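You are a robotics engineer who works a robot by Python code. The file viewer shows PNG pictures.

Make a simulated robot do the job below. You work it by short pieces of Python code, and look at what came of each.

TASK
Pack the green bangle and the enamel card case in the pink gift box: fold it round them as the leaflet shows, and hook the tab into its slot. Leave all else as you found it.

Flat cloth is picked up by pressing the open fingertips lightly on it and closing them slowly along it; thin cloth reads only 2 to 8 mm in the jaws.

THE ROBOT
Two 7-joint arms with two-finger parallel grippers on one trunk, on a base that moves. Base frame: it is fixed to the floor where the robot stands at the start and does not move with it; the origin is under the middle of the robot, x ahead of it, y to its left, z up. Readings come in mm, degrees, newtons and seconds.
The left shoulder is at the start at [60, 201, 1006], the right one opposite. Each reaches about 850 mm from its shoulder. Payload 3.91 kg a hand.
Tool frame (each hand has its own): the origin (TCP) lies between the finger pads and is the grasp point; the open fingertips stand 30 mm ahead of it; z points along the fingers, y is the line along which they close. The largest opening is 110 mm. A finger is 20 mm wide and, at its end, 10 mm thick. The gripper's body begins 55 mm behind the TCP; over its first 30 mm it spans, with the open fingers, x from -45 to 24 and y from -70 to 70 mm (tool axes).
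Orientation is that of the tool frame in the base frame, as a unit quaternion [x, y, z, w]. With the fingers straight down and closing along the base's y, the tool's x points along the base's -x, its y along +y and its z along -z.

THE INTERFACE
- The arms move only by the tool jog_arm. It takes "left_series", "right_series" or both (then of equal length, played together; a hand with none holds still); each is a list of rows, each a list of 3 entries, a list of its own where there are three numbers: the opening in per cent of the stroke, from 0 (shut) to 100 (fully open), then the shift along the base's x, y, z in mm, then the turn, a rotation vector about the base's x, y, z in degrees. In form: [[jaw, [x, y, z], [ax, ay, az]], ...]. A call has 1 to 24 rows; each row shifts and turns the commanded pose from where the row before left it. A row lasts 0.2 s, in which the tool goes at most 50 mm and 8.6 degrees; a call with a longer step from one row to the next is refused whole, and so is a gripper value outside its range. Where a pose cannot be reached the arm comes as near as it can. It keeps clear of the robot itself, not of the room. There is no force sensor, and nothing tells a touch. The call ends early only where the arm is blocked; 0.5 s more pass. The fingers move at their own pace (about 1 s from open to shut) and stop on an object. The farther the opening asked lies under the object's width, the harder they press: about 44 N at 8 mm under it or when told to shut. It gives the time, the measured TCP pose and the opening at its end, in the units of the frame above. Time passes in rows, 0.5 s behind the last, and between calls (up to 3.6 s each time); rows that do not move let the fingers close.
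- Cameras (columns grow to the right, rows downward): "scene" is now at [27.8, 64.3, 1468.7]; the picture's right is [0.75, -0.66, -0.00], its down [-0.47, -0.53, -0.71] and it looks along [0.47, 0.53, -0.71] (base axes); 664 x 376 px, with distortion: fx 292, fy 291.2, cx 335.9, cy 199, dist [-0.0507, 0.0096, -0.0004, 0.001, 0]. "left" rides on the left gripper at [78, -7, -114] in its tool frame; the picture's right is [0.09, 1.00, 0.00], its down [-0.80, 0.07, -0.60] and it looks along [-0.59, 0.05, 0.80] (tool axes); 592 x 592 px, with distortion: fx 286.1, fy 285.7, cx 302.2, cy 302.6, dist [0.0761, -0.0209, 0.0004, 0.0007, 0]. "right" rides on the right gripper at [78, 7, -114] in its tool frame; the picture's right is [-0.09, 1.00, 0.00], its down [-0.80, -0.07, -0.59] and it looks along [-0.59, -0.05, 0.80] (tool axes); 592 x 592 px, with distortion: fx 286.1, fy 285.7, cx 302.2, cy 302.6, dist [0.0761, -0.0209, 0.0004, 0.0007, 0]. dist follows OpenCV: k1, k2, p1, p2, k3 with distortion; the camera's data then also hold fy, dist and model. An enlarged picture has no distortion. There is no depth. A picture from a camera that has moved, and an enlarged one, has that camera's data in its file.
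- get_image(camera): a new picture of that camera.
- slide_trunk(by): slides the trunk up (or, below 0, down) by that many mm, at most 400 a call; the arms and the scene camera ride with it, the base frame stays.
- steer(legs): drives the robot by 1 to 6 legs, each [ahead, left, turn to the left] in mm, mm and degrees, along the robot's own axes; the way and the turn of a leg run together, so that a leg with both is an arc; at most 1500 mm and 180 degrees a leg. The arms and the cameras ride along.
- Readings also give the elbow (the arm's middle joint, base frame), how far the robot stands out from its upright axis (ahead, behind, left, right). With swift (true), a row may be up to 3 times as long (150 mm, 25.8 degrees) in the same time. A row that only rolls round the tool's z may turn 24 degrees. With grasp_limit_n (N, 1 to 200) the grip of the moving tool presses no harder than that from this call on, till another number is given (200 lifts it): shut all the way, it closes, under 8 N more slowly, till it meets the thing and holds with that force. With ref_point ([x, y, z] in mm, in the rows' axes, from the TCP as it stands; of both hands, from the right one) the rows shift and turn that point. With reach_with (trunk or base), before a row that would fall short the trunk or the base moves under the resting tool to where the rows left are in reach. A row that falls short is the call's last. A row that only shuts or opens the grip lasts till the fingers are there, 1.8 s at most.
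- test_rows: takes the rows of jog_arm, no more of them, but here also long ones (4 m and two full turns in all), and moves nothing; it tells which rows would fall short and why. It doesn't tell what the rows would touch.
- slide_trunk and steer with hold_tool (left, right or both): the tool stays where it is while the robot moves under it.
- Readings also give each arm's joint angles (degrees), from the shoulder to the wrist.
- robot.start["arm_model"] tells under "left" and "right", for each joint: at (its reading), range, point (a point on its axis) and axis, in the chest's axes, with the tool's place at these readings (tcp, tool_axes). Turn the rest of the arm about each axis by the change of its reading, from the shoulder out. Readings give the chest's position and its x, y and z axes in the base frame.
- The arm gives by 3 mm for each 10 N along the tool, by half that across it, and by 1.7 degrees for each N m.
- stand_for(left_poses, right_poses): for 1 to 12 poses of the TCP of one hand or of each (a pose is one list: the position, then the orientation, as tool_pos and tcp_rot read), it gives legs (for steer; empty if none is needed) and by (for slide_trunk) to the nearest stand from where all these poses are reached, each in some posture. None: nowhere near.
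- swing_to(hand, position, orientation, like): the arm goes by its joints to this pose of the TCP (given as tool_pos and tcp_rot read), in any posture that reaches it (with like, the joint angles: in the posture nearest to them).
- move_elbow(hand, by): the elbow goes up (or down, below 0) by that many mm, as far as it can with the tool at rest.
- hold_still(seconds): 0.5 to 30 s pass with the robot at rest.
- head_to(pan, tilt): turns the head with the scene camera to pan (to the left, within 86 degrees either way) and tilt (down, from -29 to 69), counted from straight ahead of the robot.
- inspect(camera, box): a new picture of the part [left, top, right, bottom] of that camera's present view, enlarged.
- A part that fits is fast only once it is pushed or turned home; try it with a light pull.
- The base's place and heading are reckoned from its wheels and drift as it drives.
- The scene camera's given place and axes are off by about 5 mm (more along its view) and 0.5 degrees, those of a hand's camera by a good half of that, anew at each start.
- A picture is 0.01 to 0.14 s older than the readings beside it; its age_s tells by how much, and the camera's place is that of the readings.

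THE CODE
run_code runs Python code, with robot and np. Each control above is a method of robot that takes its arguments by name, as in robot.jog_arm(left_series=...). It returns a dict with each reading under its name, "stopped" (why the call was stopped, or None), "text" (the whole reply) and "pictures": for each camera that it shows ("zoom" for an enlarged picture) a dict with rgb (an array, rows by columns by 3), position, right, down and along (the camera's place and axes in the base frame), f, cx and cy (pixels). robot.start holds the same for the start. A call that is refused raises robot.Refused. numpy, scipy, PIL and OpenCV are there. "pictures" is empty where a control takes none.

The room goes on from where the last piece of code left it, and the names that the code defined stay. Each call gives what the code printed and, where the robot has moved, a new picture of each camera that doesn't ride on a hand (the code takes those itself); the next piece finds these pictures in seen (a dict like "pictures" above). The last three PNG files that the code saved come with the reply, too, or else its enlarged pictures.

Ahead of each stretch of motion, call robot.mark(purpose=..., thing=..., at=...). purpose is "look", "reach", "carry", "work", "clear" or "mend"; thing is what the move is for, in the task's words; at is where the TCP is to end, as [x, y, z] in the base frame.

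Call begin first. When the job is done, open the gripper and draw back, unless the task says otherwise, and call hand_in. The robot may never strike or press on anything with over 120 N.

Request:
begin()

```text
The code runs in /workdir/runs/start0.
time: 0.0
left_tool_pos: [328.3, 470.9, 999.5]
left_tcp_rot: [0.0, 1.0, -0.001, -0.001]
left_grip_width: 109.8
left_joint angles: [28.6, 2.9, -6.2, 97.9, -17.3, 68.3, -29.8]
left_elbow: [75.1, 324.4, 1321.2]
right_tool_pos: [445.3, 6.1, 971.4]
right_tcp_rot: [0.0, 1.0, -0.001, -0.001]
right_grip_width: 109.9
right_joint angles: [-45.1, 38.2, -17.5, 87.8, -7.2, 65.7, 33.8]
right_elbow: [211.9, -152.8, 1304.5]
trunk travel left (down, up): [-450.0, 140.0]
robot x, y, heading: [0.1, -1.3, -0.2]
stands out: [498.0, 287.0, 540.0, 298.0]
chest position: [1.0, 1.5, 1006.7]
chest axes: [[1.0, 0.0, -0.0014], [0.0, 1.0, -0.0011], [0.0014, 0.0011, 1.0]]
head pan, tilt: [48.4, 45.1]
at 0 s; pictures: scene
```

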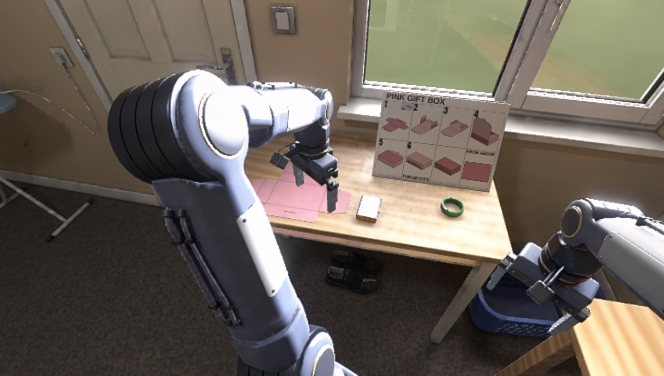

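```python
from PIL import Image
import json
print(robot.start.keys())
print(robot.start['arm_model'])
r=robot.inspect(camera="scene", box=[365,80,515,200])
z=r['pictures']['zoom']; print({k:v for k,v in z.items() if k!='rgb'}, z['rgb'].shape)
Image.fromarray(z['rgb']).save('leaf.png')
for c in ['left','right']:
    r=robot.get_image(camera=c)
    Image.fromarray(r['pictures'][c]['rgb']).save(c+'.png')
    print({k:v for k,v in r['pictures'][c].items() if k!='rgb'})
```

```text
dict_keys(['stopped', 'text', 'time', 'left_tool_pos', 'left_tcp_rot', 'left_grip_width', 'left_joint angles', 'left_elbow', 'right_tool_pos', 'right_tcp_rot', 'right_grip_width', 'right_joint angles', 'right_elbow', 'trunk travel left (down, up)', 'robot x, y, heading', 'stands out', 'chest position', 'chest axes', 'head pan, tilt', 'pictures', 'arm_model'])
{'left': {'at': [28.56, 2.93, -6.21, 97.9, -17.29, 68.34, -29.84], 'range': [[-129.0, 129.0], [-84.0, 118.0], [-147.0, 147.0], [2.0, 152.0], [-164.0, 164.0], [-115.0, 115.0], [-172.0, 172.0]], 'point': [[58.8, 145.3, -150.7], [58.6, 200.3, 0.5], [63.0, 237.2, 94.9], [73.3, 323.5, 314.9], [153.9, 369.7, 278.3], [325.0, 467.9, 200.5], [325.2, 468.0, 130.5]], 'axis': [[-0.0014, 0.3419, 0.9398], [-0.4777, 0.8254, -0.301], [-0.0436, -0.3644, -0.9302], [-0.5698, 0.7739, -0.2764], [-0.8068, -0.463, 0.3669], [-0.4977, 0.8673, 0.0001], [-0.002, -0.0013, 1.0]], 'slides': [False, False, False, False, False, False, False], 'tcp': [325.4, 468.2, -4.5], 'tool_axes': [[-1.0, -0.0001, -0.002], [-0.0001, 1.0, 0.0013], [0.002, 0.0013, -1.0]]}, 'right': {'at': [-45.13, 38.22, -17.5, 87.85, -7.15, 65.7, 33.79], 'range': [[-129.0, 129.0], [-84.0, 118.0], [-147.0, 147.0], [2.0, 152.0], [-164.0, 164.0], [-115.0, 115.0], [-172.0, 172.0]], 'point': [[58.8, -147.2, -151.0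], [58.6, -202.5, 0.1], [102.7, -188.2, 90.2], [205.6, -154.7, 300.6], [281.3, -104.1, 259.7], [442.2, 3.6, 172.8], [442.3, 3.7, 102.8]], 'axis': [[0.0014, 0.3439, -0.939], [-0.709, 0.6625, 0.2416], [0.4352, 0.1415, 0.8892], [-0.5094, 0.853, 0.1136], [0.7582, 0.5073, -0.4096], [-0.5561, 0.8311, 0.0], [0.0018, 0.0012, -1.0]], 'slides': [False, False, False, False, False, False, False], 'tcp': [442.6, 3.8, -32.2], 'tool_axes': [[-1.0, 0.0, -0.0018], [0.0, 1.0, 0.0012], [0.0018, 0.0012, -1.0]]}}
{'position': array([  27.8,   64.3, 1468.7]), 'right': array([ 7.476e-01, -6.642e-01, -3.000e-04]), 'down': array([-0.4712, -0.53  , -0.7051]), 'along': array([ 0.4681,  0.5273, -0.7091]), 'f': 891.6, 'cx': 7.4, 'cy': 373.2, 'age_s': 0.108} (377, 664, 3)
{'position': array([ 249.7,  463.4, 1113.4]), 'right': array([-0.0877,  0.9961, -0.0012]), 'down': array([0.8015, 0.0712, 0.5937]), 'along': array([ 0.5914,  0.0511, -0.8047]), 'f': 286.1, 'cx': 302.2, 'cy': 302.6, 'fy': 285.7, 'dist': array([ 0.0761, -0.0209,  0.0004,  0.0007,  0.    ]), 'model': 'radial', 'age_s': 0.112}
{'position': array([ 366.2,   13.5, 1085.3]), 'right': array([ 0.088 ,  0.9961, -0.0019]), 'down': array([ 0.8011, -0.0697,  0.5945]), 'along': array([ 0.592 , -0.0537, -0.8041]), 'f': 286.1, 'cx': 302.2, 'cy': 302.6, 'fy': 285.7, 'dist': array([ 0.0761, -0.0209,  0.0004,  0.0007,  0.    ]), 'model': 'radial', 'age_s': 0.111}
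at 0 s; pictures: leaf.png, left.png, right.png
```

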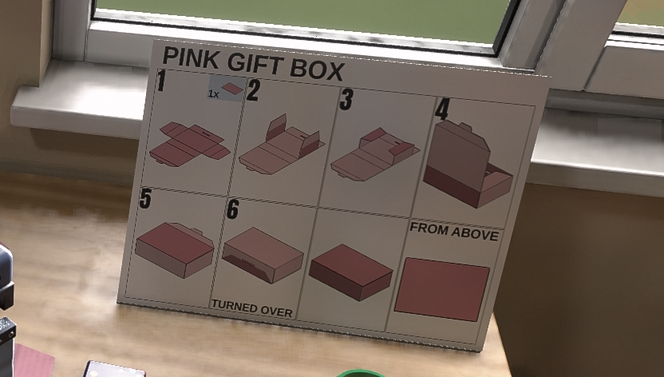

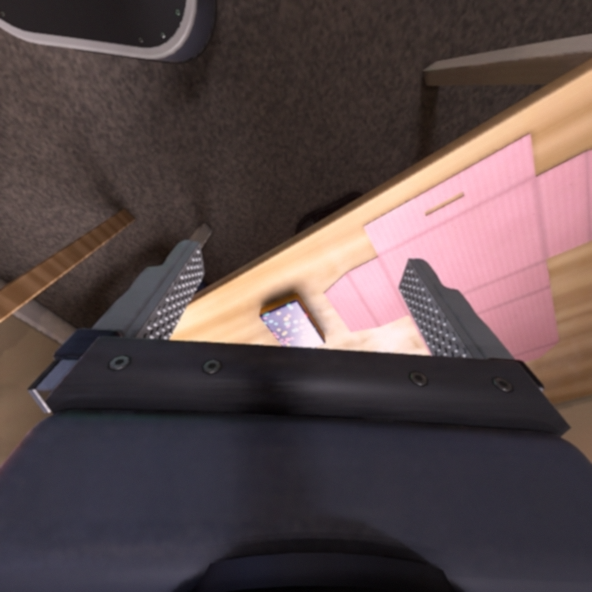

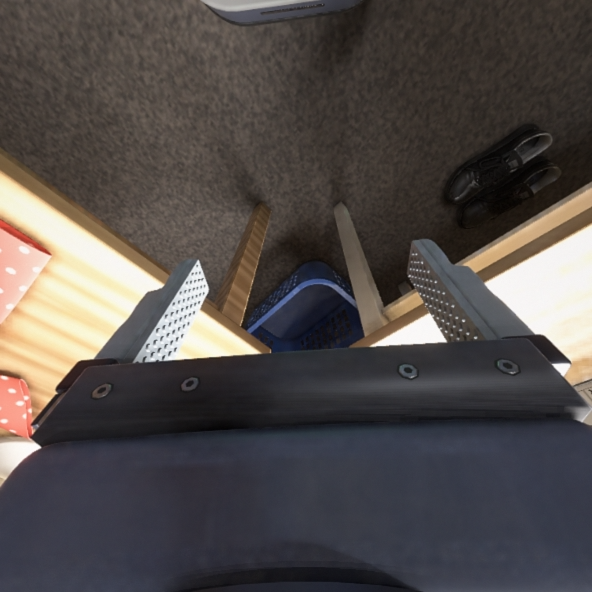

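```python
def zoom(cam, box, name=None):
    r=robot.inspect(camera=cam, box=[int(b) for b in box])
    z=r['pictures']['zoom']
    if name: Image.fromarray(z['rgb']).save(name)
    return z
ims=[]
for b in [[378,108,418,140],[408,108,448,140],[436,110,476,142],[467,110,507,150],[372,140,412,175],[402,144,442,184],[430,150,470,184],[458,150,498,186]]:
    z=zoom('scene',b); ims.append(z['rgb']); print(z['rgb'].shape)
def tile(ims,n,name):
    h=max(i.shape[0] for i in ims); w=max(i.shape[1] for i in ims)
    m=(len(ims)+n-1)//n
    o=np.zeros((m*h,n*w,3),np.uint8)
    for k,i in enumerate(ims): o[(k//n)*h:(k//n)*h+i.shape[0],(k%n)*w:(k%n)*w+i.shape[1]]=i
    Image.fromarray(o).save(name)
tile(ims[:4],2,'a.png'); tile(ims[4:],2,'b.png')
```

```text
(377, 664, 3)
(377, 664, 3)
(377, 664, 3)
(377, 664, 3)
(377, 664, 3)
(377, 664, 3)
(377, 664, 3)
(377, 664, 3)
at 0 s; pictures: a.png, b.png
```

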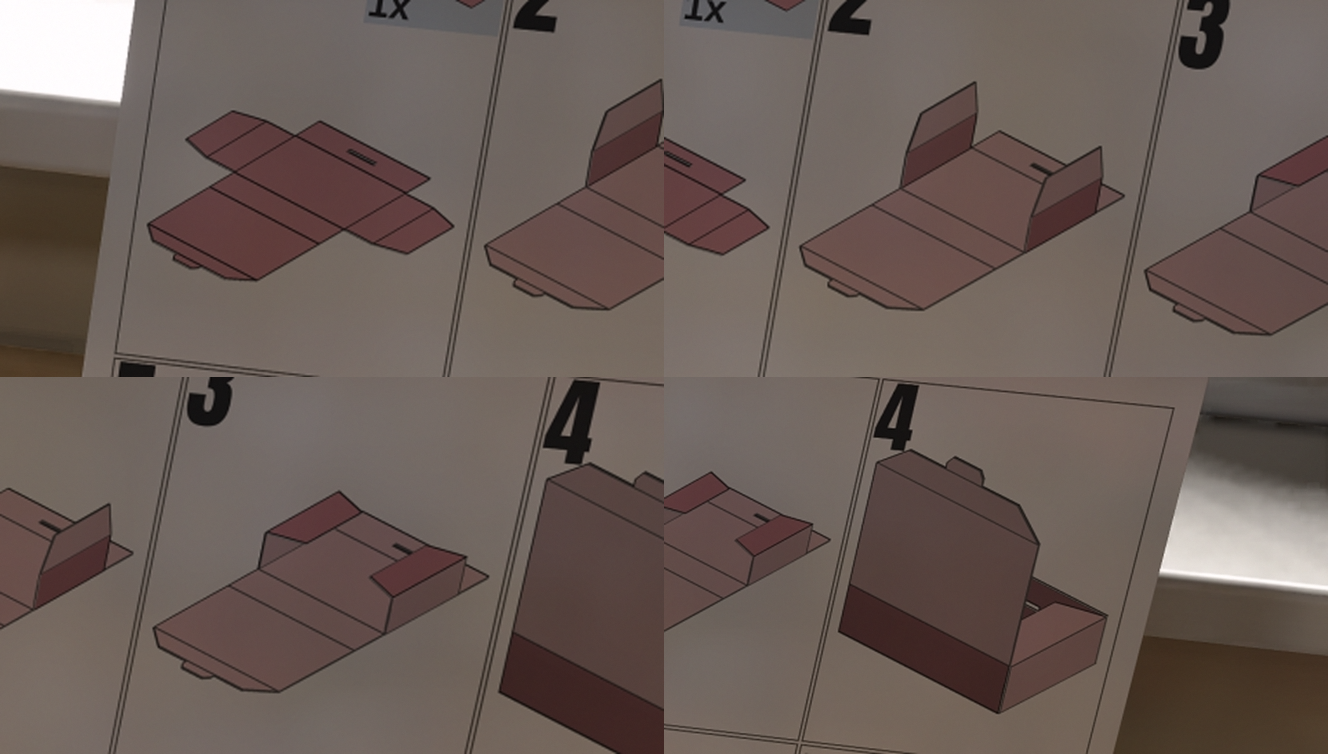

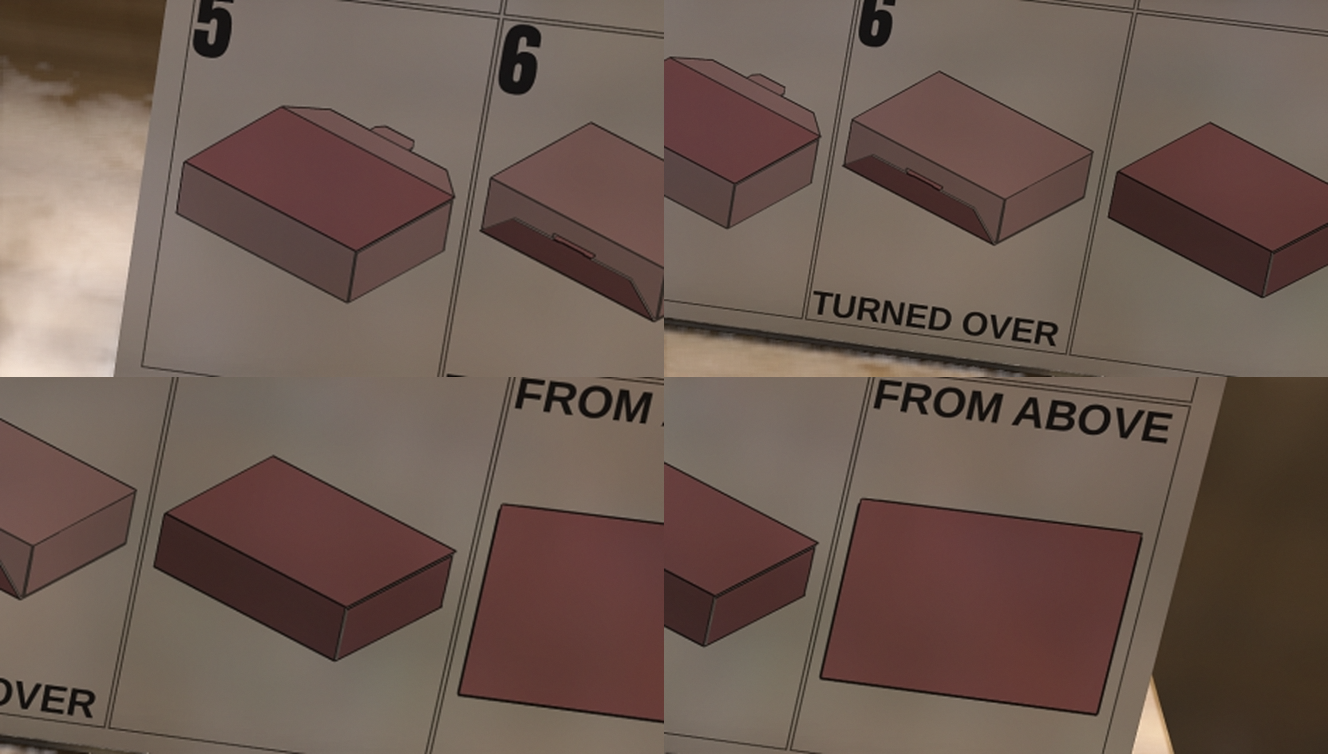

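```python
import cv2
def ray(p,u,v):
    if p.get('dist') is not None:
        K=np.array([[p['f'],0,p['cx']],[0,p.get('fy',p['f']),p['cy']],[0,0,1.]])
        xy=cv2.undistortPoints(np.array([[[u,v]]],float),K,np.array(p['dist'],float))[0,0]
    else:
        xy=[(u-p['cx'])/p['f'],(v-p['cy'])/p.get('fy',p['f'])]
    d=np.array(p['along'])+xy[0]*np.array(p['right'])+xy[1]*np.array(p['down'])
    return np.array(p['position'],float), d/np.linalg.norm(d)
def onz(p,u,v,z):
    o,d=ray(p,u,v); return o+d*(z-o[2])/d[2]
def tri(*obs):
    A=np.zeros((3,3));b=np.zeros(3);rs=[]
    for p,u,v in obs:
        o,d=ray(p,u,v);M=np.eye(3)-np.outer(d,d);A+=M;b+=M@o;rs.append((o,M))
    x=np.linalg.solve(A,b); return x,[round(float(np.linalg.norm(M@(x-o))),1) for o,M in rs]
def proj(p,X):
    X=np.atleast_2d(np.array(X,float))-np.array(p['position'])
    c=np.stack([X@p['right'],X@p['down'],X@p['along']],1)
    x=c[:,0]/c[:,2];y=c[:,1]/c[:,2]
    if p.get('dist') is not None:
        k1,k2,p1,p2,k3=p['dist'];r2=x*x+y*y;s=1+k1*r2+k2*r2*r2+k3*r2**3
        x,y=x*s+2*p1*x*y+p2*(r2+2*x*x), y*s+p1*(r2+2*y*y)+2*p2*x*y
    return np.stack([p['cx']+p['f']*x,p['cy']+p.get('fy',p['f'])*y],1)
np.set_printoptions(precision=1,suppress=True,linewidth=160)
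s1=zoom('scene',[240,150,390,235],'a.png')
l1=zoom('left',[240,110,592,380],'b.png')
s2=zoom('scene',[340,170,520,272],'c.png')
```

```text
at 0 s; pictures: a.png, b.png, c.png
```

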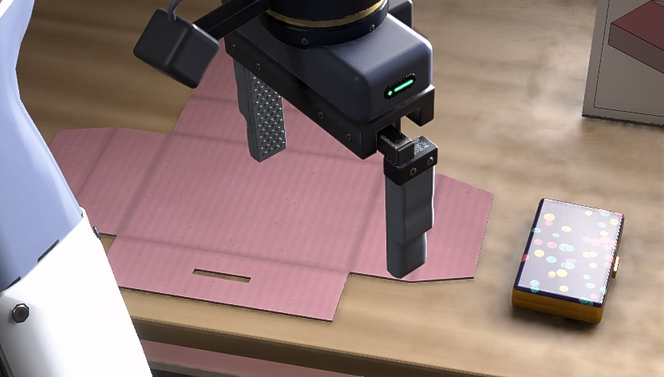

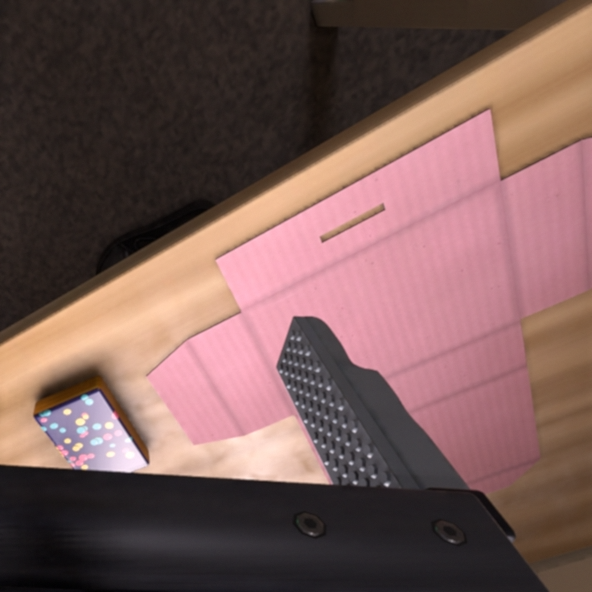

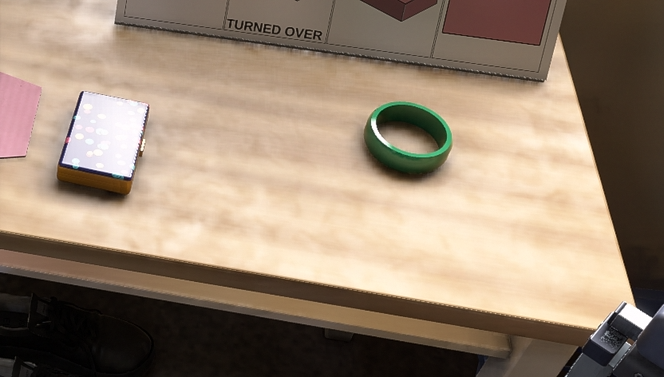

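```python
for n,a,b in [('front R corner',(333,321),(216.5,259)),('slot R',(251,280),(321,240)),('slot L',(193,272),(384,206)),('flap R front',(472,278),(147,376)),('flap R back',(493,195),(196,444)),('base FR',(350,272),(241,314))]:
    print(n,tri((s1,*a),(l1,*b)))
```

```text
front R corner (array([376.5, 552.8, 764.9]), [3.1, 3.1])
slot R (array([356.8, 624.3, 763.2]), [3.5, 3.5])
slot L (array([331.9, 663.7, 756.6]), [4.0, 4.0])
flap R front (array([476.4, 514.4, 771.4]), [3.8, 3.8])
flap R back (array([547.7, 568.1, 771.2]), [3.1, 3.1])
base FR (array([414.4, 578.7, 769.9]), [4.2, 4.2])
at 0 s; pictures: none, as the robot has not moved
```

```python
Z=765
S=robot.start['pictures']['scene']
for n,a in [('front R corner',(333,321)),('slot R',(251,280)),('slot L',(193,272)),('flap R front',(472,278)),('flap R back',(493,195)),('base FR',(350,272)),('base FL',(115,236)),('flapL back',(62,130)),('flapL back2',(114,127)),('base BL',(171,134)),('edge',(128,318)),('edge',(470,372))]:
    print('s',n,onz(s1,*a,Z))
for n,a in [('front R corner',(216.5,259)),('front L',(491,110)),('base FL',(501,181)),('base FR',(241,314)),('base BL',(523,321)),('backwall L',(529,365)),('lid L',(541,458)),('edge',(0,340)),('edge',(590,8)),('wallL top',(584,139))]:
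    print('l',n,onz(l1,*a,Z))
for n,a in [('edge',(0,235)),('edge',(590,331)),('rightedge',(635,305)),('rightedge',(562,35)),('bangle',(408,140)),('leaf',(116,24)),('leaf',(546,80))]:
    print('s2',n,onz(s2,*a,Z))
for a in [(81,91),(149,98),(132,181),(58,166)]: print(onz(s2,*a,Z+20))
print(robot.start['text'])
```

```text
s front R corner [373.1 552.8 765. ]
s slot R [352.6 624.  765. ]
s slot L [325.1 659.1 765. ]
s flap R front [476. 517. 765.]
s flap R back [548.6 570.3 765. ]
s base FR [412.3 581.6 765. ]
s base FL [301.8 729.6 765. ]
s flapL back [334.5 864.3 765. ]
s flapL back2 [368.9 838.8 765. ]
s base BL [399.4 799.9 765. ]
s edge [264.8 652.9 765. ]
s edge [415.1 453.9 765. ]
l front R corner [379.7 552.2 765. ]
l front L [272.4 698.1 765. ]
l base FL [311.  726.5 765. ]
l base FR [421.4 580.4 765. ]
l base BL [408. 800. 765.]
l backwall L [446.4 828.4 765. ]
l lid L [545.8 900.9 765. ]
l edge [461.1 394.5 765. ]
l edge [220.6 725.8 765. ]
l wallL top [282.6 764.6 765. ]
s2 edge [400.3 465.6 765. ]
s2 edge [680.1  91.4 765. ]
s2 rightedge [730.   79.2 765. ]
s2 rightedge [995.3 276.8 765. ]
s2 bangle [752.1 299.  765. ]
s2 leaf [671.  587.9 765. ]
s2 leaf [921.1 254.8 765. ]
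[558.9 528.9 785. ]
[599.2 480.7 785. ]
[513.1 422.3 785. ]
[477.8 476.6 785. ]
time: 0.0
left_tool_pos: [328.3, 470.9, 999.5]
left_tcp_rot: [0.0, 1.0, -0.001, -0.001]
left_grip_width: 109.8
left_joint angles: [28.6, 2.9, -6.2, 97.9, -17.3, 68.3, -29.8]
left_elbow: [75.1, 324.4, 1321.2]
right_tool_pos: [445.3, 6.1, 971.4]
right_tcp_rot: [0.0, 1.0, -0.001, -0.001]
right_grip_width: 109.9
right_joint angles: [-45.1, 38.2, -17.5, 87.8, -7.2, 65.7, 33.8]
right_elbow: [211.9, -152.8, 1304.5]
trunk travel left (down, up): [-450.0, 140.0]
robot x, y, heading: [0.1, -1.3, -0.2]
stands out: [498.0, 287.0, 540.0, 298.0]
chest position: [1.0, 1.5, 1006.7]
chest axes: [[1.0, 0.0, -0.0014], [0.0, 1.0, -0.0011], [0.0014, 0.0011, 1.0]]
head pan, tilt: [48.4, 45.1]
at 0 s; pictures: none, as the robot has not moved
```

```python
robot.mark(purpose="look", thing="floor on the way to the table", at=[328,471,999])
r=robot.head_to(pan=86,tilt=55)
r=robot.get_image(camera='scene'); p=r['pictures']['scene']
print(onz(S,50,240,0),onz(S,95,205,0))
for X in [(-402,460,0),(8,800,0),(-300,700,0),(60,810,0)]: print(proj(p,X))
```

```text
[-639.5 2107.2    0. ] [-339.1 2261.8    0. ]
[[252.8 309.8]]
[[332.7 241.8]]
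[[275.9 262.3]]
[[341.9 239.6]]
at 1 s; pictures: scene
```

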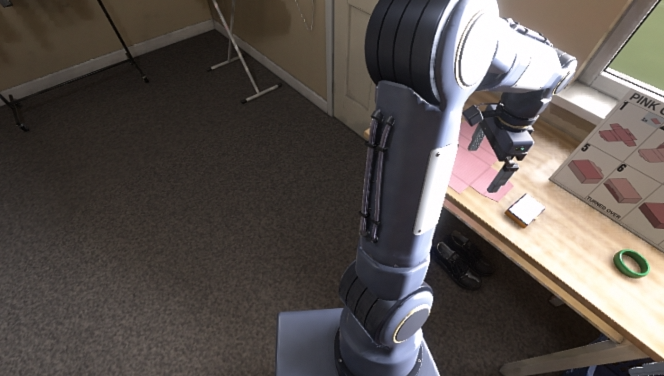

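```python
th=np.radians(36.5);U=np.array([np.cos(th),np.sin(th),0]);V=np.array([-np.sin(th),np.cos(th),0])
for a in [(437,250),(470,288),(440,265)]:
    X=onz(p,*a,0);print('shoe',X@U,X@V)
goal=230*U+290*V-np.array([0.1,-1.3,0]); t=np.radians(36.7); h=t/2-np.radians(0.2)
k=np.sin(t/2)/(t/2)
leg=[(goal[0]*np.cos(h)+goal[1]*np.sin(h))/k,(-goal[0]*np.sin(h)+goal[1]*np.cos(h))/k,36.7]
print(goal,leg)
robot.mark(purpose="reach", thing="pink gift box", at=list(goal[:2]+445*U[:2])+[971])
r=robot.steer(legs=[[float(x) for x in leg]]); print(r['text'])
r=robot.head_to(pan=0,tilt=52)
```

```text
shoe 880.8822038293662 230.8234855162239
shoe 841.1337328224892 -13.496534662811841
shoe 824.0971986795502 165.40164147432105
[ 12.3 371.2   0. ] [np.float64(129.51947710508182), np.float64(354.96628223397744), 36.7]
time: 4.1
left_tool_pos: [-9.4, 939.0, 998.6]
left_tcp_rot: [-0.318, 0.948, -0.001, -0.001]
left_grip_width: 109.8
left_joint angles: [28.6, 3.1, -6.2, 97.7, -17.2, 68.4, -29.9]
left_elbow: [-123.4, 667.3, 1318.4]
right_tool_pos: [364.2, 638.1, 972.2]
right_tcp_rot: [-0.318, 0.948, -0.002, -0.001]
right_grip_width: 109.9
right_joint angles: [-45.1, 38.3, -17.5, 87.7, -7.1, 65.8, 33.8]
right_elbow: [268.0, 365.0, 1307.5]
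trunk travel left (down, up): [-450.0, 140.0]
robot x, y, heading: [12.5, 364.1, 37.2]
stands out: [498.0, 287.0, 541.0, 298.0]
chest position: [12.2, 366.1, 1006.6]
chest axes: [[0.798, 0.6027, -0.0015], [-0.6027, 0.798, -0.0013], [0.0004, 0.002, 1.0]]
head pan, tilt: [86.0, 55.1]
at 6 s; pictures: scene
```

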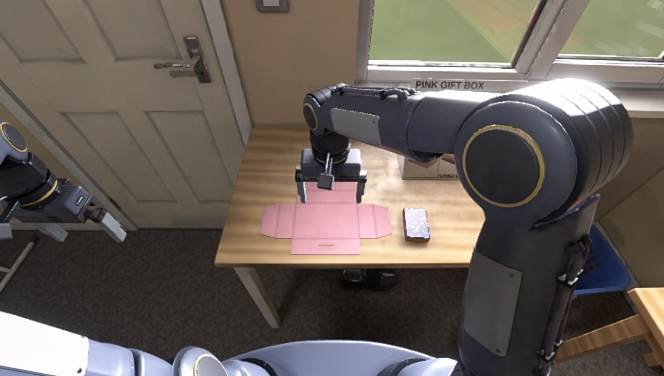

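```python
s1=zoom('scene',[250,170,440,270],'a.png')
r=robot.get_image(camera='right');R0=r['pictures']['right'];Image.fromarray(R0['rgb']).save('b.png')
r=robot.get_image(camera='left');L0=r['pictures']['left'];Image.fromarray(L0['rgb']).save('c.png')
print({k:v for k,v in s1.items() if k!='rgb'})
```

```text
{'position': array([  50.4,  395.7, 1458.8]), 'right': array([ 0.6, -0.8,  0. ]), 'down': array([-0.6, -0.5, -0.6]), 'along': array([ 0.5,  0.4, -0.8]), 'f': 1011.5, 'cx': 300.2, 'cy': 114.3, 'age_s': 0.1}
at 6 s; pictures: a.png, b.png, c.png
```

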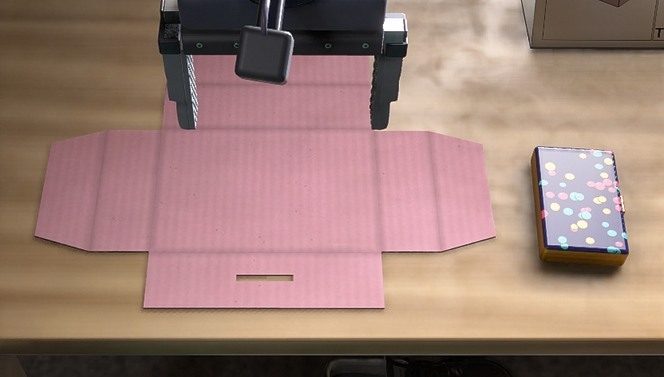

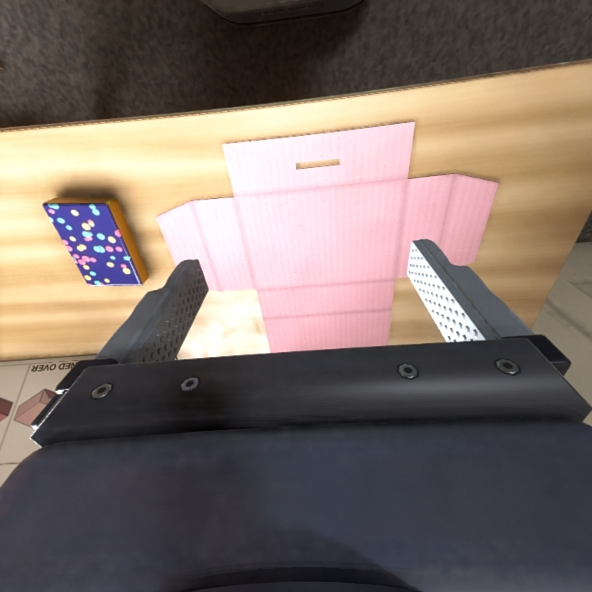

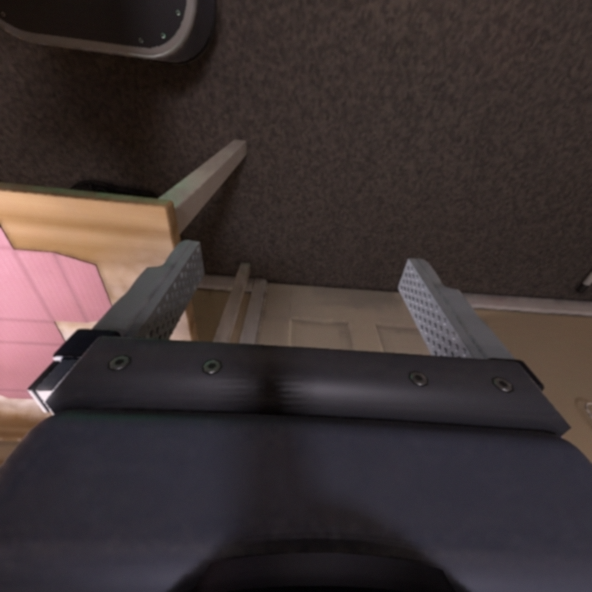

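```python
r1=zoom('right',[140,100,330,310],'a.png')
r2=zoom('right',[330,100,520,300],'b.png')
l1=zoom('left',[0,220,130,410],'c.png')
```

```text
at 6 s; pictures: a.png, b.png, c.png
```

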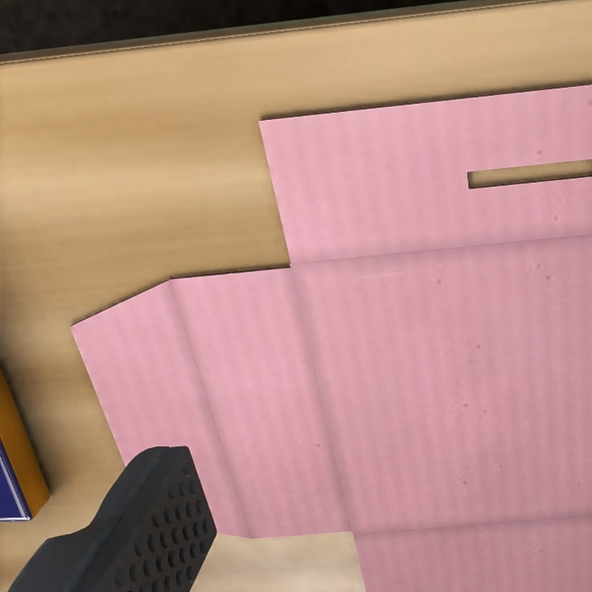

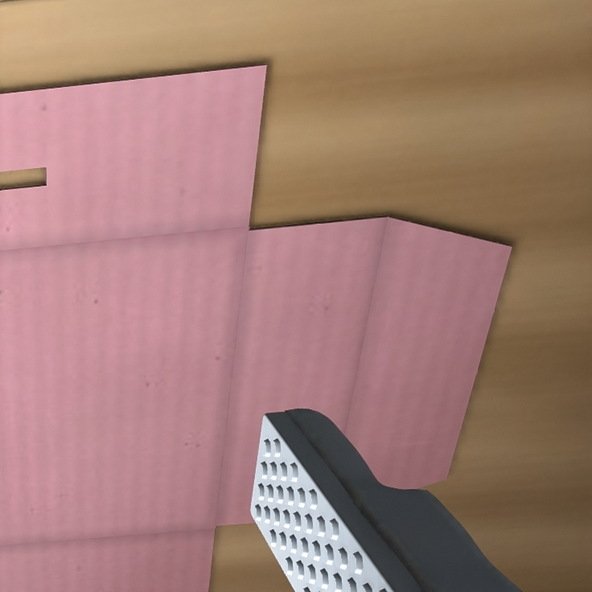

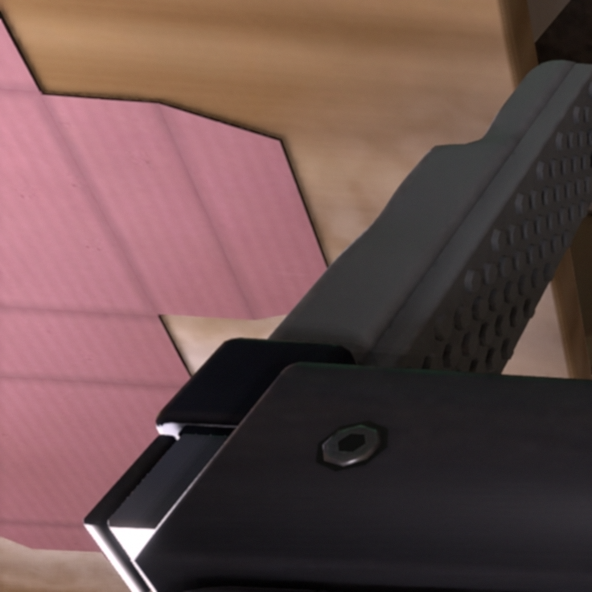

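```python
sa=zoom('scene',[245,198,335,262],'a.png')
sb=zoom('scene',[325,198,435,262],'b.png')
sc=zoom('scene',[285,140,375,215],'c.png')
```

```text
at 6 s; pictures: a.png, b.png, c.png
```

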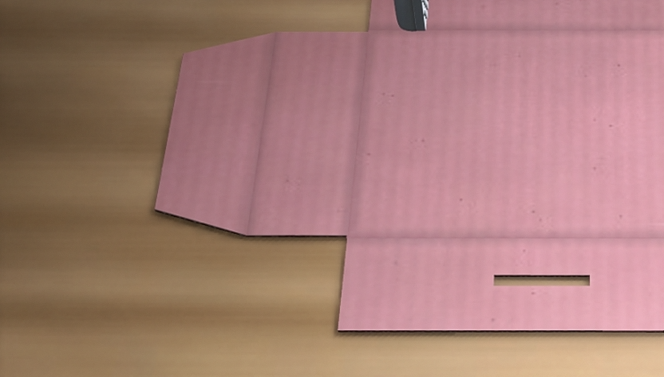

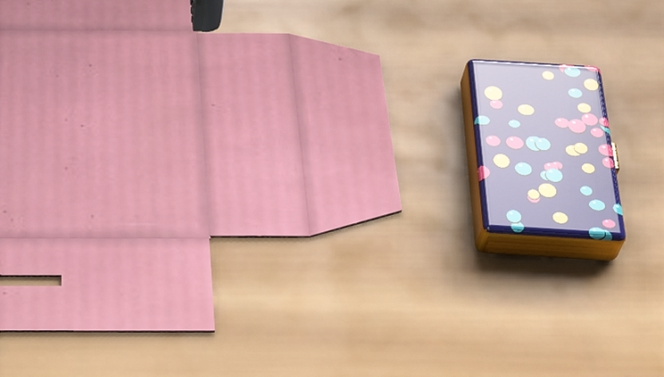

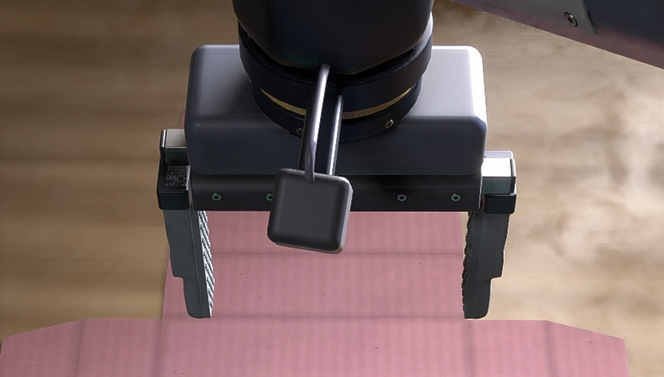

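```python
def W(X): X=np.array(X); return np.stack([X@U,X@V,X[...,2]],-1)
pts={'fR':((sb,214.5,330.5),(r1,260,121)),'fL':((sa,338,330),(r2,266,66)),'bFR':((sb,210,236.5),(r1,291,266)),'bFL':((sa,347,235),(r2,249,229.5)),
'wR':((sb,309,236),(r1,171,280)),'wL':((sa,246,234.5),(r2,388,217)),'tR':((sb,401,211),(r1,71,326)),'tL':((sa,155,210),(r2,511,246)),
'tLb':((sa,183,54),(r2,447,479)),'wRb':((sb,290,34),(r1,252,538)),'bBR':((sb,199,32),(r1,353,531)),'bBL':((sa,370,32),(r2,215,526)),'slotR':((sb,61.5,275),(r1,469,188)),'slotL':((sa,494,275),(r2,46,185))}
for n,o in pts.items():
    X,e=tri(*o); print(n,W(X),e, W(onz(*o[0],765)),W(onz(*o[1],765)))
print('left cam'); 
for n,a in [('bFL',(45,94)),('wL',(160,102)),('tL',(280,141)),('bBL',(161,316))]:
    X,e=tri((l1,*a),pts[n][1]);X2,e2=tri((l1,*a),pts[n][0]);print(n,W(X),e,W(X2),e2)
r3=zoom('right',[30,180,160,300],'a.png')
```

```text
fR [632.7 224.  762.6] [2.8, 2.8] [630.  226.8 765. ] [633.6 222.  765. ]
fL [632.1 408.9 756.5] [1.7, 1.7] [628.6 409.  765. ] [630.6 404.6 765. ]
bFR [681.3 224.2 763.3] [2.9, 2.9] [678.4 226.9 765. ] [682.4 222.  765. ]
bFL [683.  410.5 754.3] [1.3, 1.3] [677.6 409.9 765. ] [679.5 405.8 765. ]
wR [681.7 178.1 765.2] [3.3, 3.3] [679.1 180.6 765. ] [684.  175.1 765. ]
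wL [682.3 458.7 755. ] [1.0, 1.0] [677.4 457.1 765. ] [679.1 453.  765. ]
tR [695.1 134.3 767. ] [3.4, 3.4] [693.1 136.1 765. ] [698.6 130.3 765. ]
tL [695.4 504.4 755.6] [0.5, 0.5] [690.2 501.9 765. ] [692.2 498.2 765. ]
tLb [790.7 507.2 753.6] [0.8, 0.8] [781.5 503.2 765. ] [784.9 500.7 765. ]
wRb [796.  181.  771.4] [3.1, 3.1] [797.1 181.3 765. ] [803.6 176.9 765. ]
bBR [799.4 226.5 766.9] [2.5, 2.5] [798.  227.6 765. ] [803.3 224.6 765. ]
bBL [814.6 414.6 741.7] [0.8, 0.8] [796.2 410.1 765. ] [800.5 407.6 765. ]
slotR [661.2 293.7 759. ] [2.4, 2.4] [657.5 296.  765. ] [660.4 291.6 765. ]
slotL [661.8 338.6 755.9] [2.2, 2.2] [657.1 340.2 765. ] [659.8 335.5 765. ]
left cam
bFL [678.4 405.1 766.5] [0.7, 0.7] [675.  409.  770.1] [0.4, 0.4]
wL [677.5 451.7 766.9] [1.0, 1.0] [673.8 455.6 771.3] [0.0, 0.0]
tL [690.7 496.3 767.6] [0.6, 0.6] [686.6 499.8 772. ] [0.5, 0.5]
bBL [798.3 406.6 767.3] [0.7, 0.7] [794.1 409.5 769.4] [0.9, 0.9]
at 6 s; pictures: a.png
```

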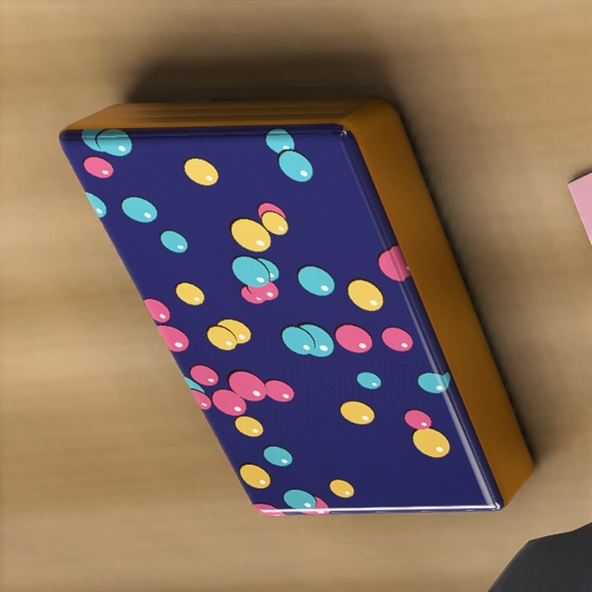

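```python
for a,b in [((60,133),(626,241)),((347,127),(484,233)),((502,509),(468,59)),((255,514),(601,66))]:
    X,e=tri((r3,*a),(sb,*b));print(W(X),e,W(onz(r3,*a,788)))
for a in [(395,99),(536,464)]: print(W(onz(r3,*a,765)))
# bangle in the first picture
for z in (780,785,790):
  print([W(onz(s2,*a,z)) for a in [(367,127),(451,135),(408,101),(408,158)]])
print([W(onz(s2,*a,765)) for a in [(408,173)]])
st=robot.hold_still.__doc__; print(st)
print([m for m in dir(robot) if not m.startswith('_')])
print(r.keys())
```

```text
[670.2  37.8 784. ] [3.3, 3.3] [672.1  38.2 788. ]
[673.1 101.7 785.7] [3.8, 3.8] [675.6 100.  788. ]
[766.2  98.9 792.1] [3.2, 3.2] [772.2  93.9 788. ]
[764.5  34.2 789.5] [3.1, 3.1] [768.8  30.4 788. ]
[676.5  98.1 765. ]
[772.7  92.6 765. ]
[array([ 776. , -166.7,  780. ]), array([ 781.3, -240.1,  780. ]), array([ 818.2, -205.3,  780. ]), array([ 744.6, -200.3,  780. ])]
[array([ 770.8, -165.2,  785. ]), array([ 776.1, -238.1,  785. ]), array([ 812.7, -203.6,  785. ]), array([ 739.6, -198.6,  785. ])]
[array([ 765.6, -163.8,  790. ]), array([ 770.8, -236.1,  790. ]), array([ 807.2, -201.9,  790. ]), array([ 734.6, -196.9,  790. ])]
[array([ 740.9, -204.2,  765. ])]
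None
['Refused', 'start']
dict_keys(['stopped', 'text', 'taken', 'pictures'])
at 6 s; pictures: none, as the robot has not moved
```

```python
from scipy.spatial.transform import Rotation as Ro, Slerp
from scipy.interpolate import PchipInterpolator
th=np.radians(37.2);U=np.array([np.cos(th),np.sin(th),0]);V=np.array([-np.sin(th),np.cos(th),0])
RW=Ro.from_euler('z',th)
def W(X): return RW.inv().apply(np.array(X,float))
def B(X): return RW.apply(np.array(X,float))
DOWN=Ro.from_matrix(np.array([[-1,0,0],[0,1,0],[0,0,-1.]]))
def rot(ax,deg): return Ro.from_euler(ax,deg,degrees=True)
CMD={}; LAST={}
def upd(r):
    LAST.update({k:v for k,v in r.items() if k!='pictures'})
def meas(h): return W(LAST[h+'_tool_pos']), RW.inv()*Ro.from_quat(LAST[h+'_tcp_rot'])
def sync(h,jaw=None):
    p,R=meas(h); CMD[h]=[p,R,jaw if jaw is not None else CMD[h][2]]
def show(hs=('left','right')):
    for h in hs:
        p,R=meas(h); c=CMD[h]
        print(h,'tcp',p,'tip',p+R.apply([0,0,30]),'err',p-c[0],'rerr',np.degrees((R*c[1].inv()).as_rotvec()),'w',LAST[h+'_grip_width'],'q',np.array(LAST[h+'_joint angles']))
def rows_from(h,poses):
    p,R,j=CMD[h];out=[]
    for (p2,R2,j2) in poses:
        out.append([float(np.clip(j2/1.1,0,100)),[float(x) for x in B(np.array(p2)-p)],[float(x) for x in B(np.degrees((R2*R.inv()).as_rotvec()))]])
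        p,R=np.array(p2),R2
    return out
def dense(h,wps,start=None):
    # wps: (pos,R,jaw_mm); returns fine samples through the waypoints (shape-preserving spline)
    P=[start or CMD[h]]+[list(w) for w in wps]
    for i in range(1,len(P)):
        for k in range(3):
            if P[i][k] is None: P[i][k]=P[i-1][k]
    d=[max(np.linalg.norm(np.array(P[i+1][0])-P[i][0]),np.degrees((P[i+1][1]*P[i][1].inv()).magnitude())*5.5,1e-3) for i in range(len(P)-1)]
    s=np.r_[0,np.cumsum(d)]
    fp=PchipInterpolator(s,np.array([p[0] for p in P],float)); fr=Slerp(s,Ro.concatenate([p[1] for p in P])); js=[p[2] for p in P]
    return s[-1],(lambda x:(fp(x),fr(min(max(x,0),s[-1])),float(np.interp(x,s,js))))
def prof(n):
    v=np.ones(n)
    if n>=5: v[0]=.45;v[-1]=.3;v[1]=.85;v[-2]=.7
    elif n>=3: v[0]=.6;v[-1]=.5
    return np.cumsum(v)/v.sum()
def plan(left=None,right=None,speed=38,n=None):
    fs={h:dense(h,w) for h,w in (('left',left),('right',right)) if w}
    if n is None:
        n=1
        while max(np.diff(np.r_[0,prof(n)]).max()*L for L,f in fs.values())>speed: n+=1
    return {h:[f(t*L) for t in prof(n)] for h,(L,f) in fs.items()}
def test(pl):
    n=len(next(iter(pl.values())));k=max(1,int(np.ceil(n/24)))
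    idx=list(range(n-1,-1,-k))[::-1]
    r=robot.test_rows(**{h+'_series':rows_from(h,[ps[i] for i in idx]) for h,ps in pl.items()}); print(r['text'])
def play(pl,**kw):
    n=len(next(iter(pl.values())))
    m=int(np.ceil(n/24)); cs=int(np.ceil(n/m))
    for a in range(0,n,cs):
        r=robot.jog_arm(**{h+'_series':rows_from(h,ps[a:a+cs]) for h,ps in pl.items()},**kw); upd(r)
        for h,ps in pl.items():
            q=ps[a:a+cs][-1]; CMD[h]=[np.array(q[0],float),q[1],q[2]]
        if r['stopped']:
            print('STOPPED',r['stopped']); print(r['text']); break
    show(list(pl)); return r
def go(left=None,right=None,speed=38,n=None,**kw): return play(plan(left,right,speed,n),**kw)
def grip(h,w,**kw):
    return play({h:[(CMD[h][0],CMD[h][1],w)]},**kw)
def mark(purpose,thing,at): robot.mark(purpose=purpose,thing=thing,at=[float(x) for x in B(at)])
def pic(c,name=None):
    p=robot.get_image(camera=c)['pictures'][c]
    if name: Image.fromarray(p['rgb']).save(name)
    return p
def zw(c,X,half,name=None):
    # enlarged picture round the work-frame point X, half = half width in mm
    p=pic(c);uv=proj(p,B(X))[0];d=(B(X)-p['position'])@p['along'];hp=half*p['f']/d
    H,Wd=p['rgb'].shape[:2];hv=hp*H/Wd
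    return zoom(c,[max(0,uv[0]-hp),max(0,uv[1]-hv),min(Wd,uv[0]+hp),min(H,uv[1]+hv)],name)
def oz(p,u,v,z): return W(onz(p,u,v,z))
def tw(*o):
    X,e=tri(*o);return W(X),e
r=robot.head_to(pan=0,tilt=52) if False else None
LAST.update({'left_tool_pos':[-9.4,939.0,998.6],'left_tcp_rot':[-0.318,0.948,-0.001,-0.001],'left_grip_width':109.8,'left_joint angles':[28.6,3.1,-6.2,97.7,-17.2,68.4,-29.9],'right_tool_pos':[364.2,638.1,972.2],'right_tcp_rot':[-0.318,0.948,-0.002,-0.001],'right_grip_width':109.9,'right_joint angles':[-45.1,38.3,-17.5,87.7,-7.1,65.8,33.8]})
sync('left',110);sync('right',110);show()
pl=plan(right=[([735,-60,935],DOWN,105),([765,-210,885],DOWN,102)])
test(pl)
mark('reach','green bangle',[765,-210,885])
play(pl)
Rb=pic('right','a.png')
```

```text
left tcp [560.2 753.6 998.6] tip [560.2 753.6 968.6] err [0. 0. 0.] rerr [0. 0. 0.] w 109.8 q [ 28.6   3.1  -6.2  97.7 -17.2  68.4 -29.9]
right tcp [675.9 288.1 972.2] tip [675.8 288.  942.2] err [0. 0. 0.] rerr [0. 0. 0.] w 109.9 q [-45.1  38.3 -17.5  87.7  -7.1  65.8  33.8]
every row is in reach
right tcp [ 763.  -210.4  884.3] tip [ 763.  -210.2  854.3] err [-2.  -0.4 -0.7] rerr [0.5 0.1 0.1] w 101.8 q [ 16.9  43.9 -21.1  60.4  -2.5  67.4 -30.5]
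at 11 s; pictures: scene, a.png
```

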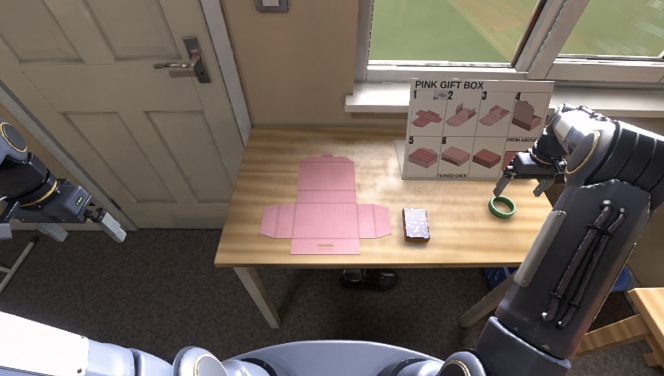

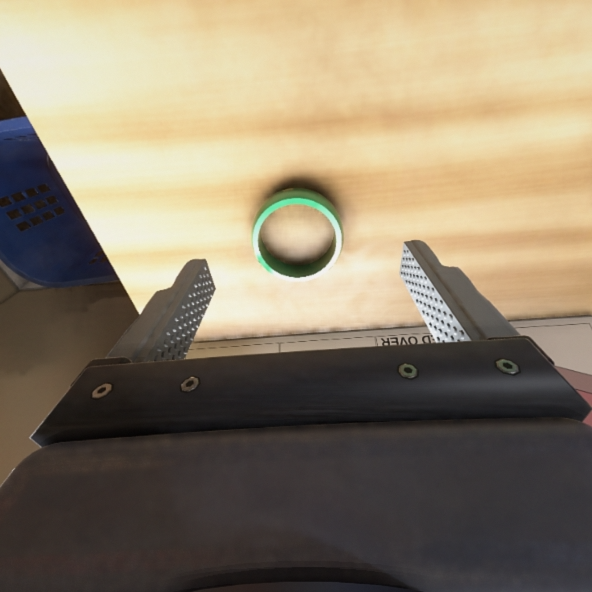

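```python
sl=zoom('scene',[292,146,364,186],'a.png')
rb=zoom('right',[237,170,357,290],'b.png')
sb2=zoom('scene',[475,190,530,222],'c.png')
```

```text
at 11 s; pictures: a.png, b.png, c.png
```

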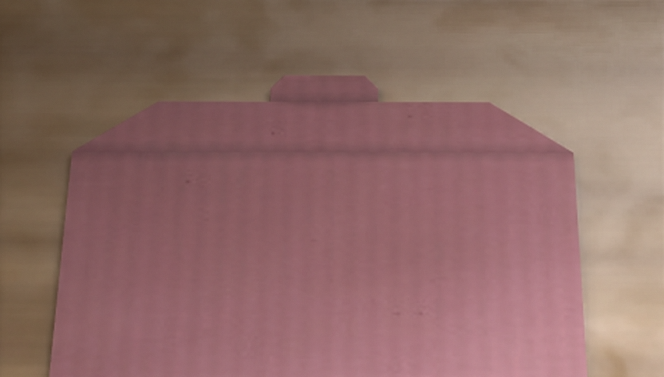

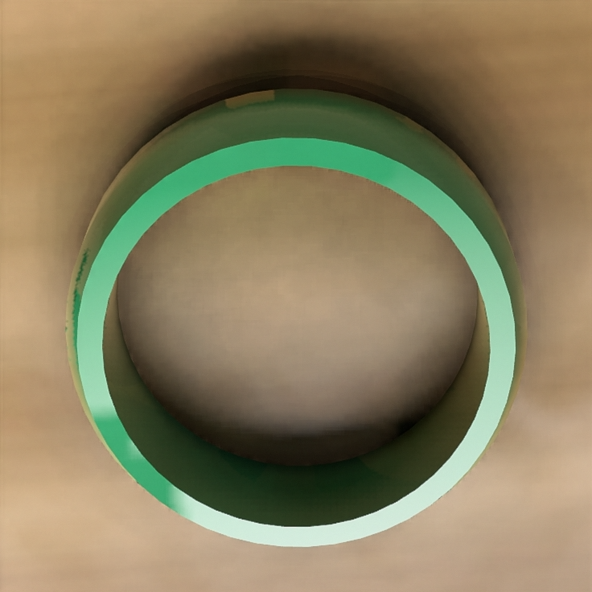

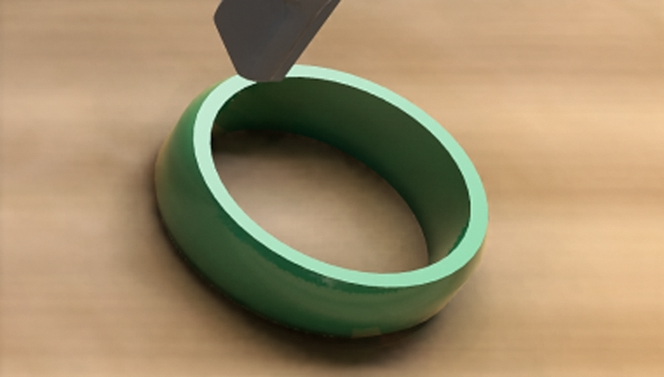

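```python
for n,a in [('lidL',(70,153)),('lidR',(573,153)),('lipL',(160,102)),('lipR',(490,102)),('tabL',(268,102)),('tabR',(380,102)),('tabL2',(270,89)),('tabR2',(377,89)),('tipL',(283,75)),('tipR',(366,76))]: print(n,oz(sl,*a,766.5))
def circ(P):
    A=np.c_[2*P[:,:2],np.ones(len(P))];x=np.linalg.lstsq(A,(P[:,:2]**2).sum(1),rcond=None)[0];return x[:2],2*np.sqrt(x[2]+x[0]**2+x[1]**2)
for z in (783,787,790):
    print(z,circ(np.array([oz(rb,*a,z) for a in [(103,345),(490,345),(297,166),(297,527)]])),circ(np.array([oz(sb2,*a,z) for a in [(211,135),(471,210),(385,273),(300,78)]])))
print(circ(np.array([oz(rb,*a,765) for a in [(117,295),(479,295),(297,465)]])))
sF=zoom('scene',[250,150,440,260],'a.png')
```

```text
lidL [973.1 401.7 766.5]
lidR [972.4 219.8 766.5]
lipL [999.3 370.5 766.5]
lipR [998.8 249.2 766.5]
tabL [999.1 330.8 766.5]
tabR [998.9 289.7 766.5]
tabL2 [1005.9  330.3  766.5]
tabR2 [1005.8  290.8  766.5]
tipL [1013.4  325.7  766.5]
tipR [1012.7  294.9  766.5]
783 (array([ 784.3, -214.7]), np.float64(63.43231098676558)) (array([ 780.7, -208.8]), np.float64(61.19682537411729))
787 (array([ 782.4, -214.4]), np.float64(62.25327174905206)) (array([ 777.7, -205.9]), np.float64(60.834606816103424))
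790 (array([ 781.1, -214.3]), np.float64(61.36899232081057)) (array([ 775.5, -203.7]), np.float64(60.5629428976191))
(array([ 782.3, -214.3]), np.float64(62.623774510984596))
at 11 s; pictures: a.png
```

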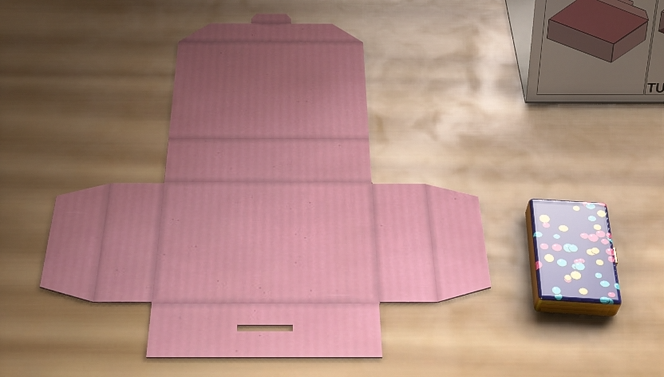

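```python
mark('reach','green bangle',[783,-214,800])
go(right=[([782,-214,845],DOWN,98),([783.5,-214,801],DOWN,96)],speed=25)
Rb2=pic('right','a.png')
grip('right',0,grasp_limit_n=15)
```

```text
right tcp [ 782.5 -214.7  801.7] tip [ 782.4 -214.8  771.7] err [-1.  -0.7  0.7] rerr [-0.2  0.2  0.1] w 96.9 q [ 20.4  54.1 -19.8  56.2  -1.4  60.7 -30.5]
right tcp [ 782.8 -214.9  802.1] tip [ 782.7 -215.   772.1] err [-0.7 -0.9  1.1] rerr [-0.   0.3  0.1] w 72.8 q [ 20.4  54.2 -19.7  56.   -1.4  61.  -30.5]
at 15 s; pictures: scene, a.png
```

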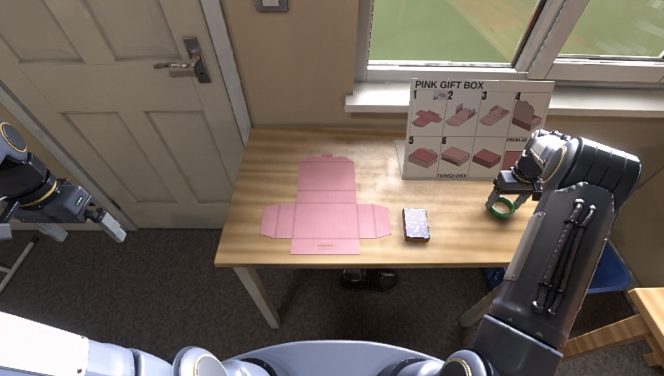

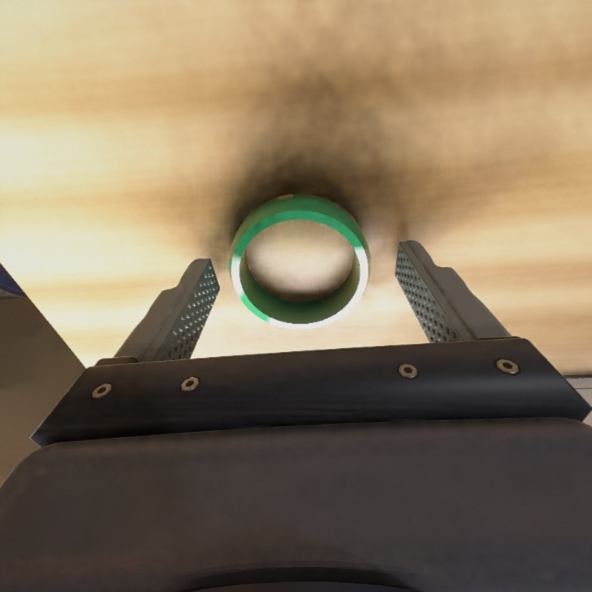

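```python
mark('carry','green bangle',[744,349,803.5])
go(right=[([778,-200,850],DOWN,0),([755,70,885],DOWN,0),([745,335,860],DOWN,0),([744,349,825],DOWN,0)])
Rc=pic('right','a.png')
Sc=zoom('scene',[250,150,440,260],'b.png')
```

```text
right tcp [742.7 348.5 825.7] tip [742.6 348.6 795.7] err [-1.3 -0.5  0.7] rerr [ 0.3  0.1 -0. ] w 72.8 q [-40.3  64.1 -18.4  72.8  -0.5  54.7  30.6]
at 20 s; pictures: scene, a.png, b.png
```

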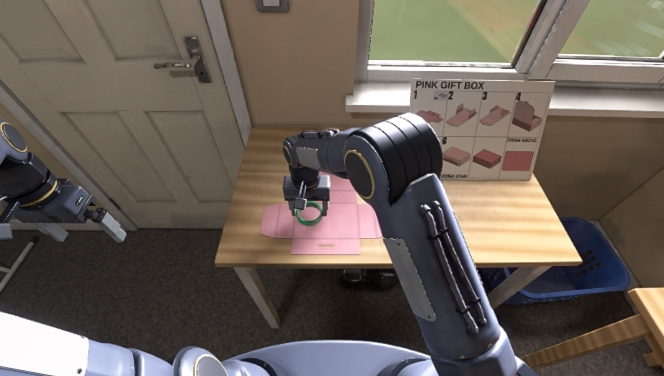

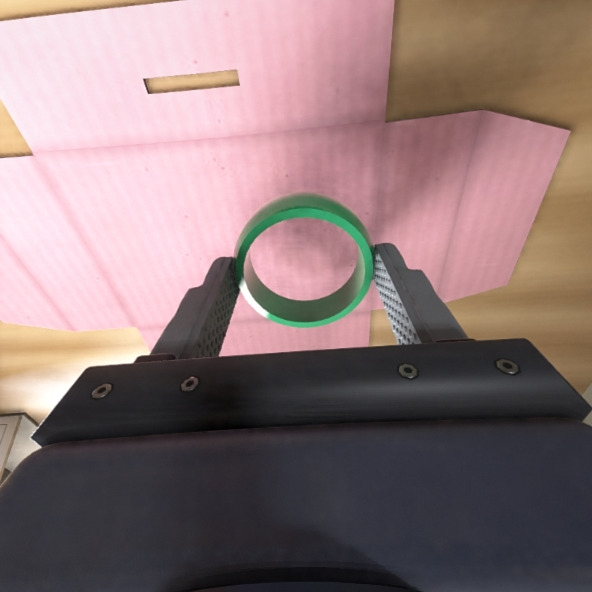

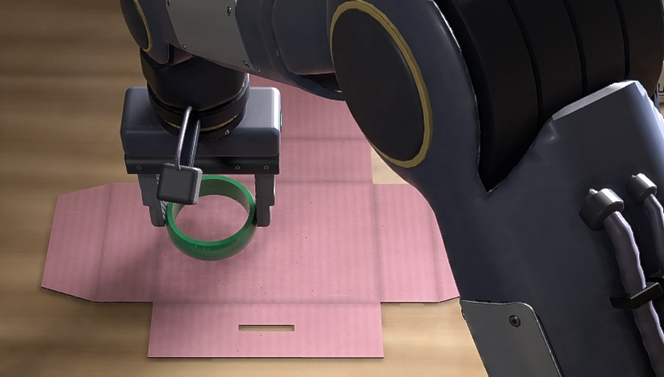

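```python
c1=zoom('right',[370,90,590,310],'a.png')
c2=zoom('right',[10,40,250,200],'b.png')
c3=zoom('right',[190,200,430,400],'c.png')
```

```text
at 20 s; pictures: a.png, b.png, c.png
```

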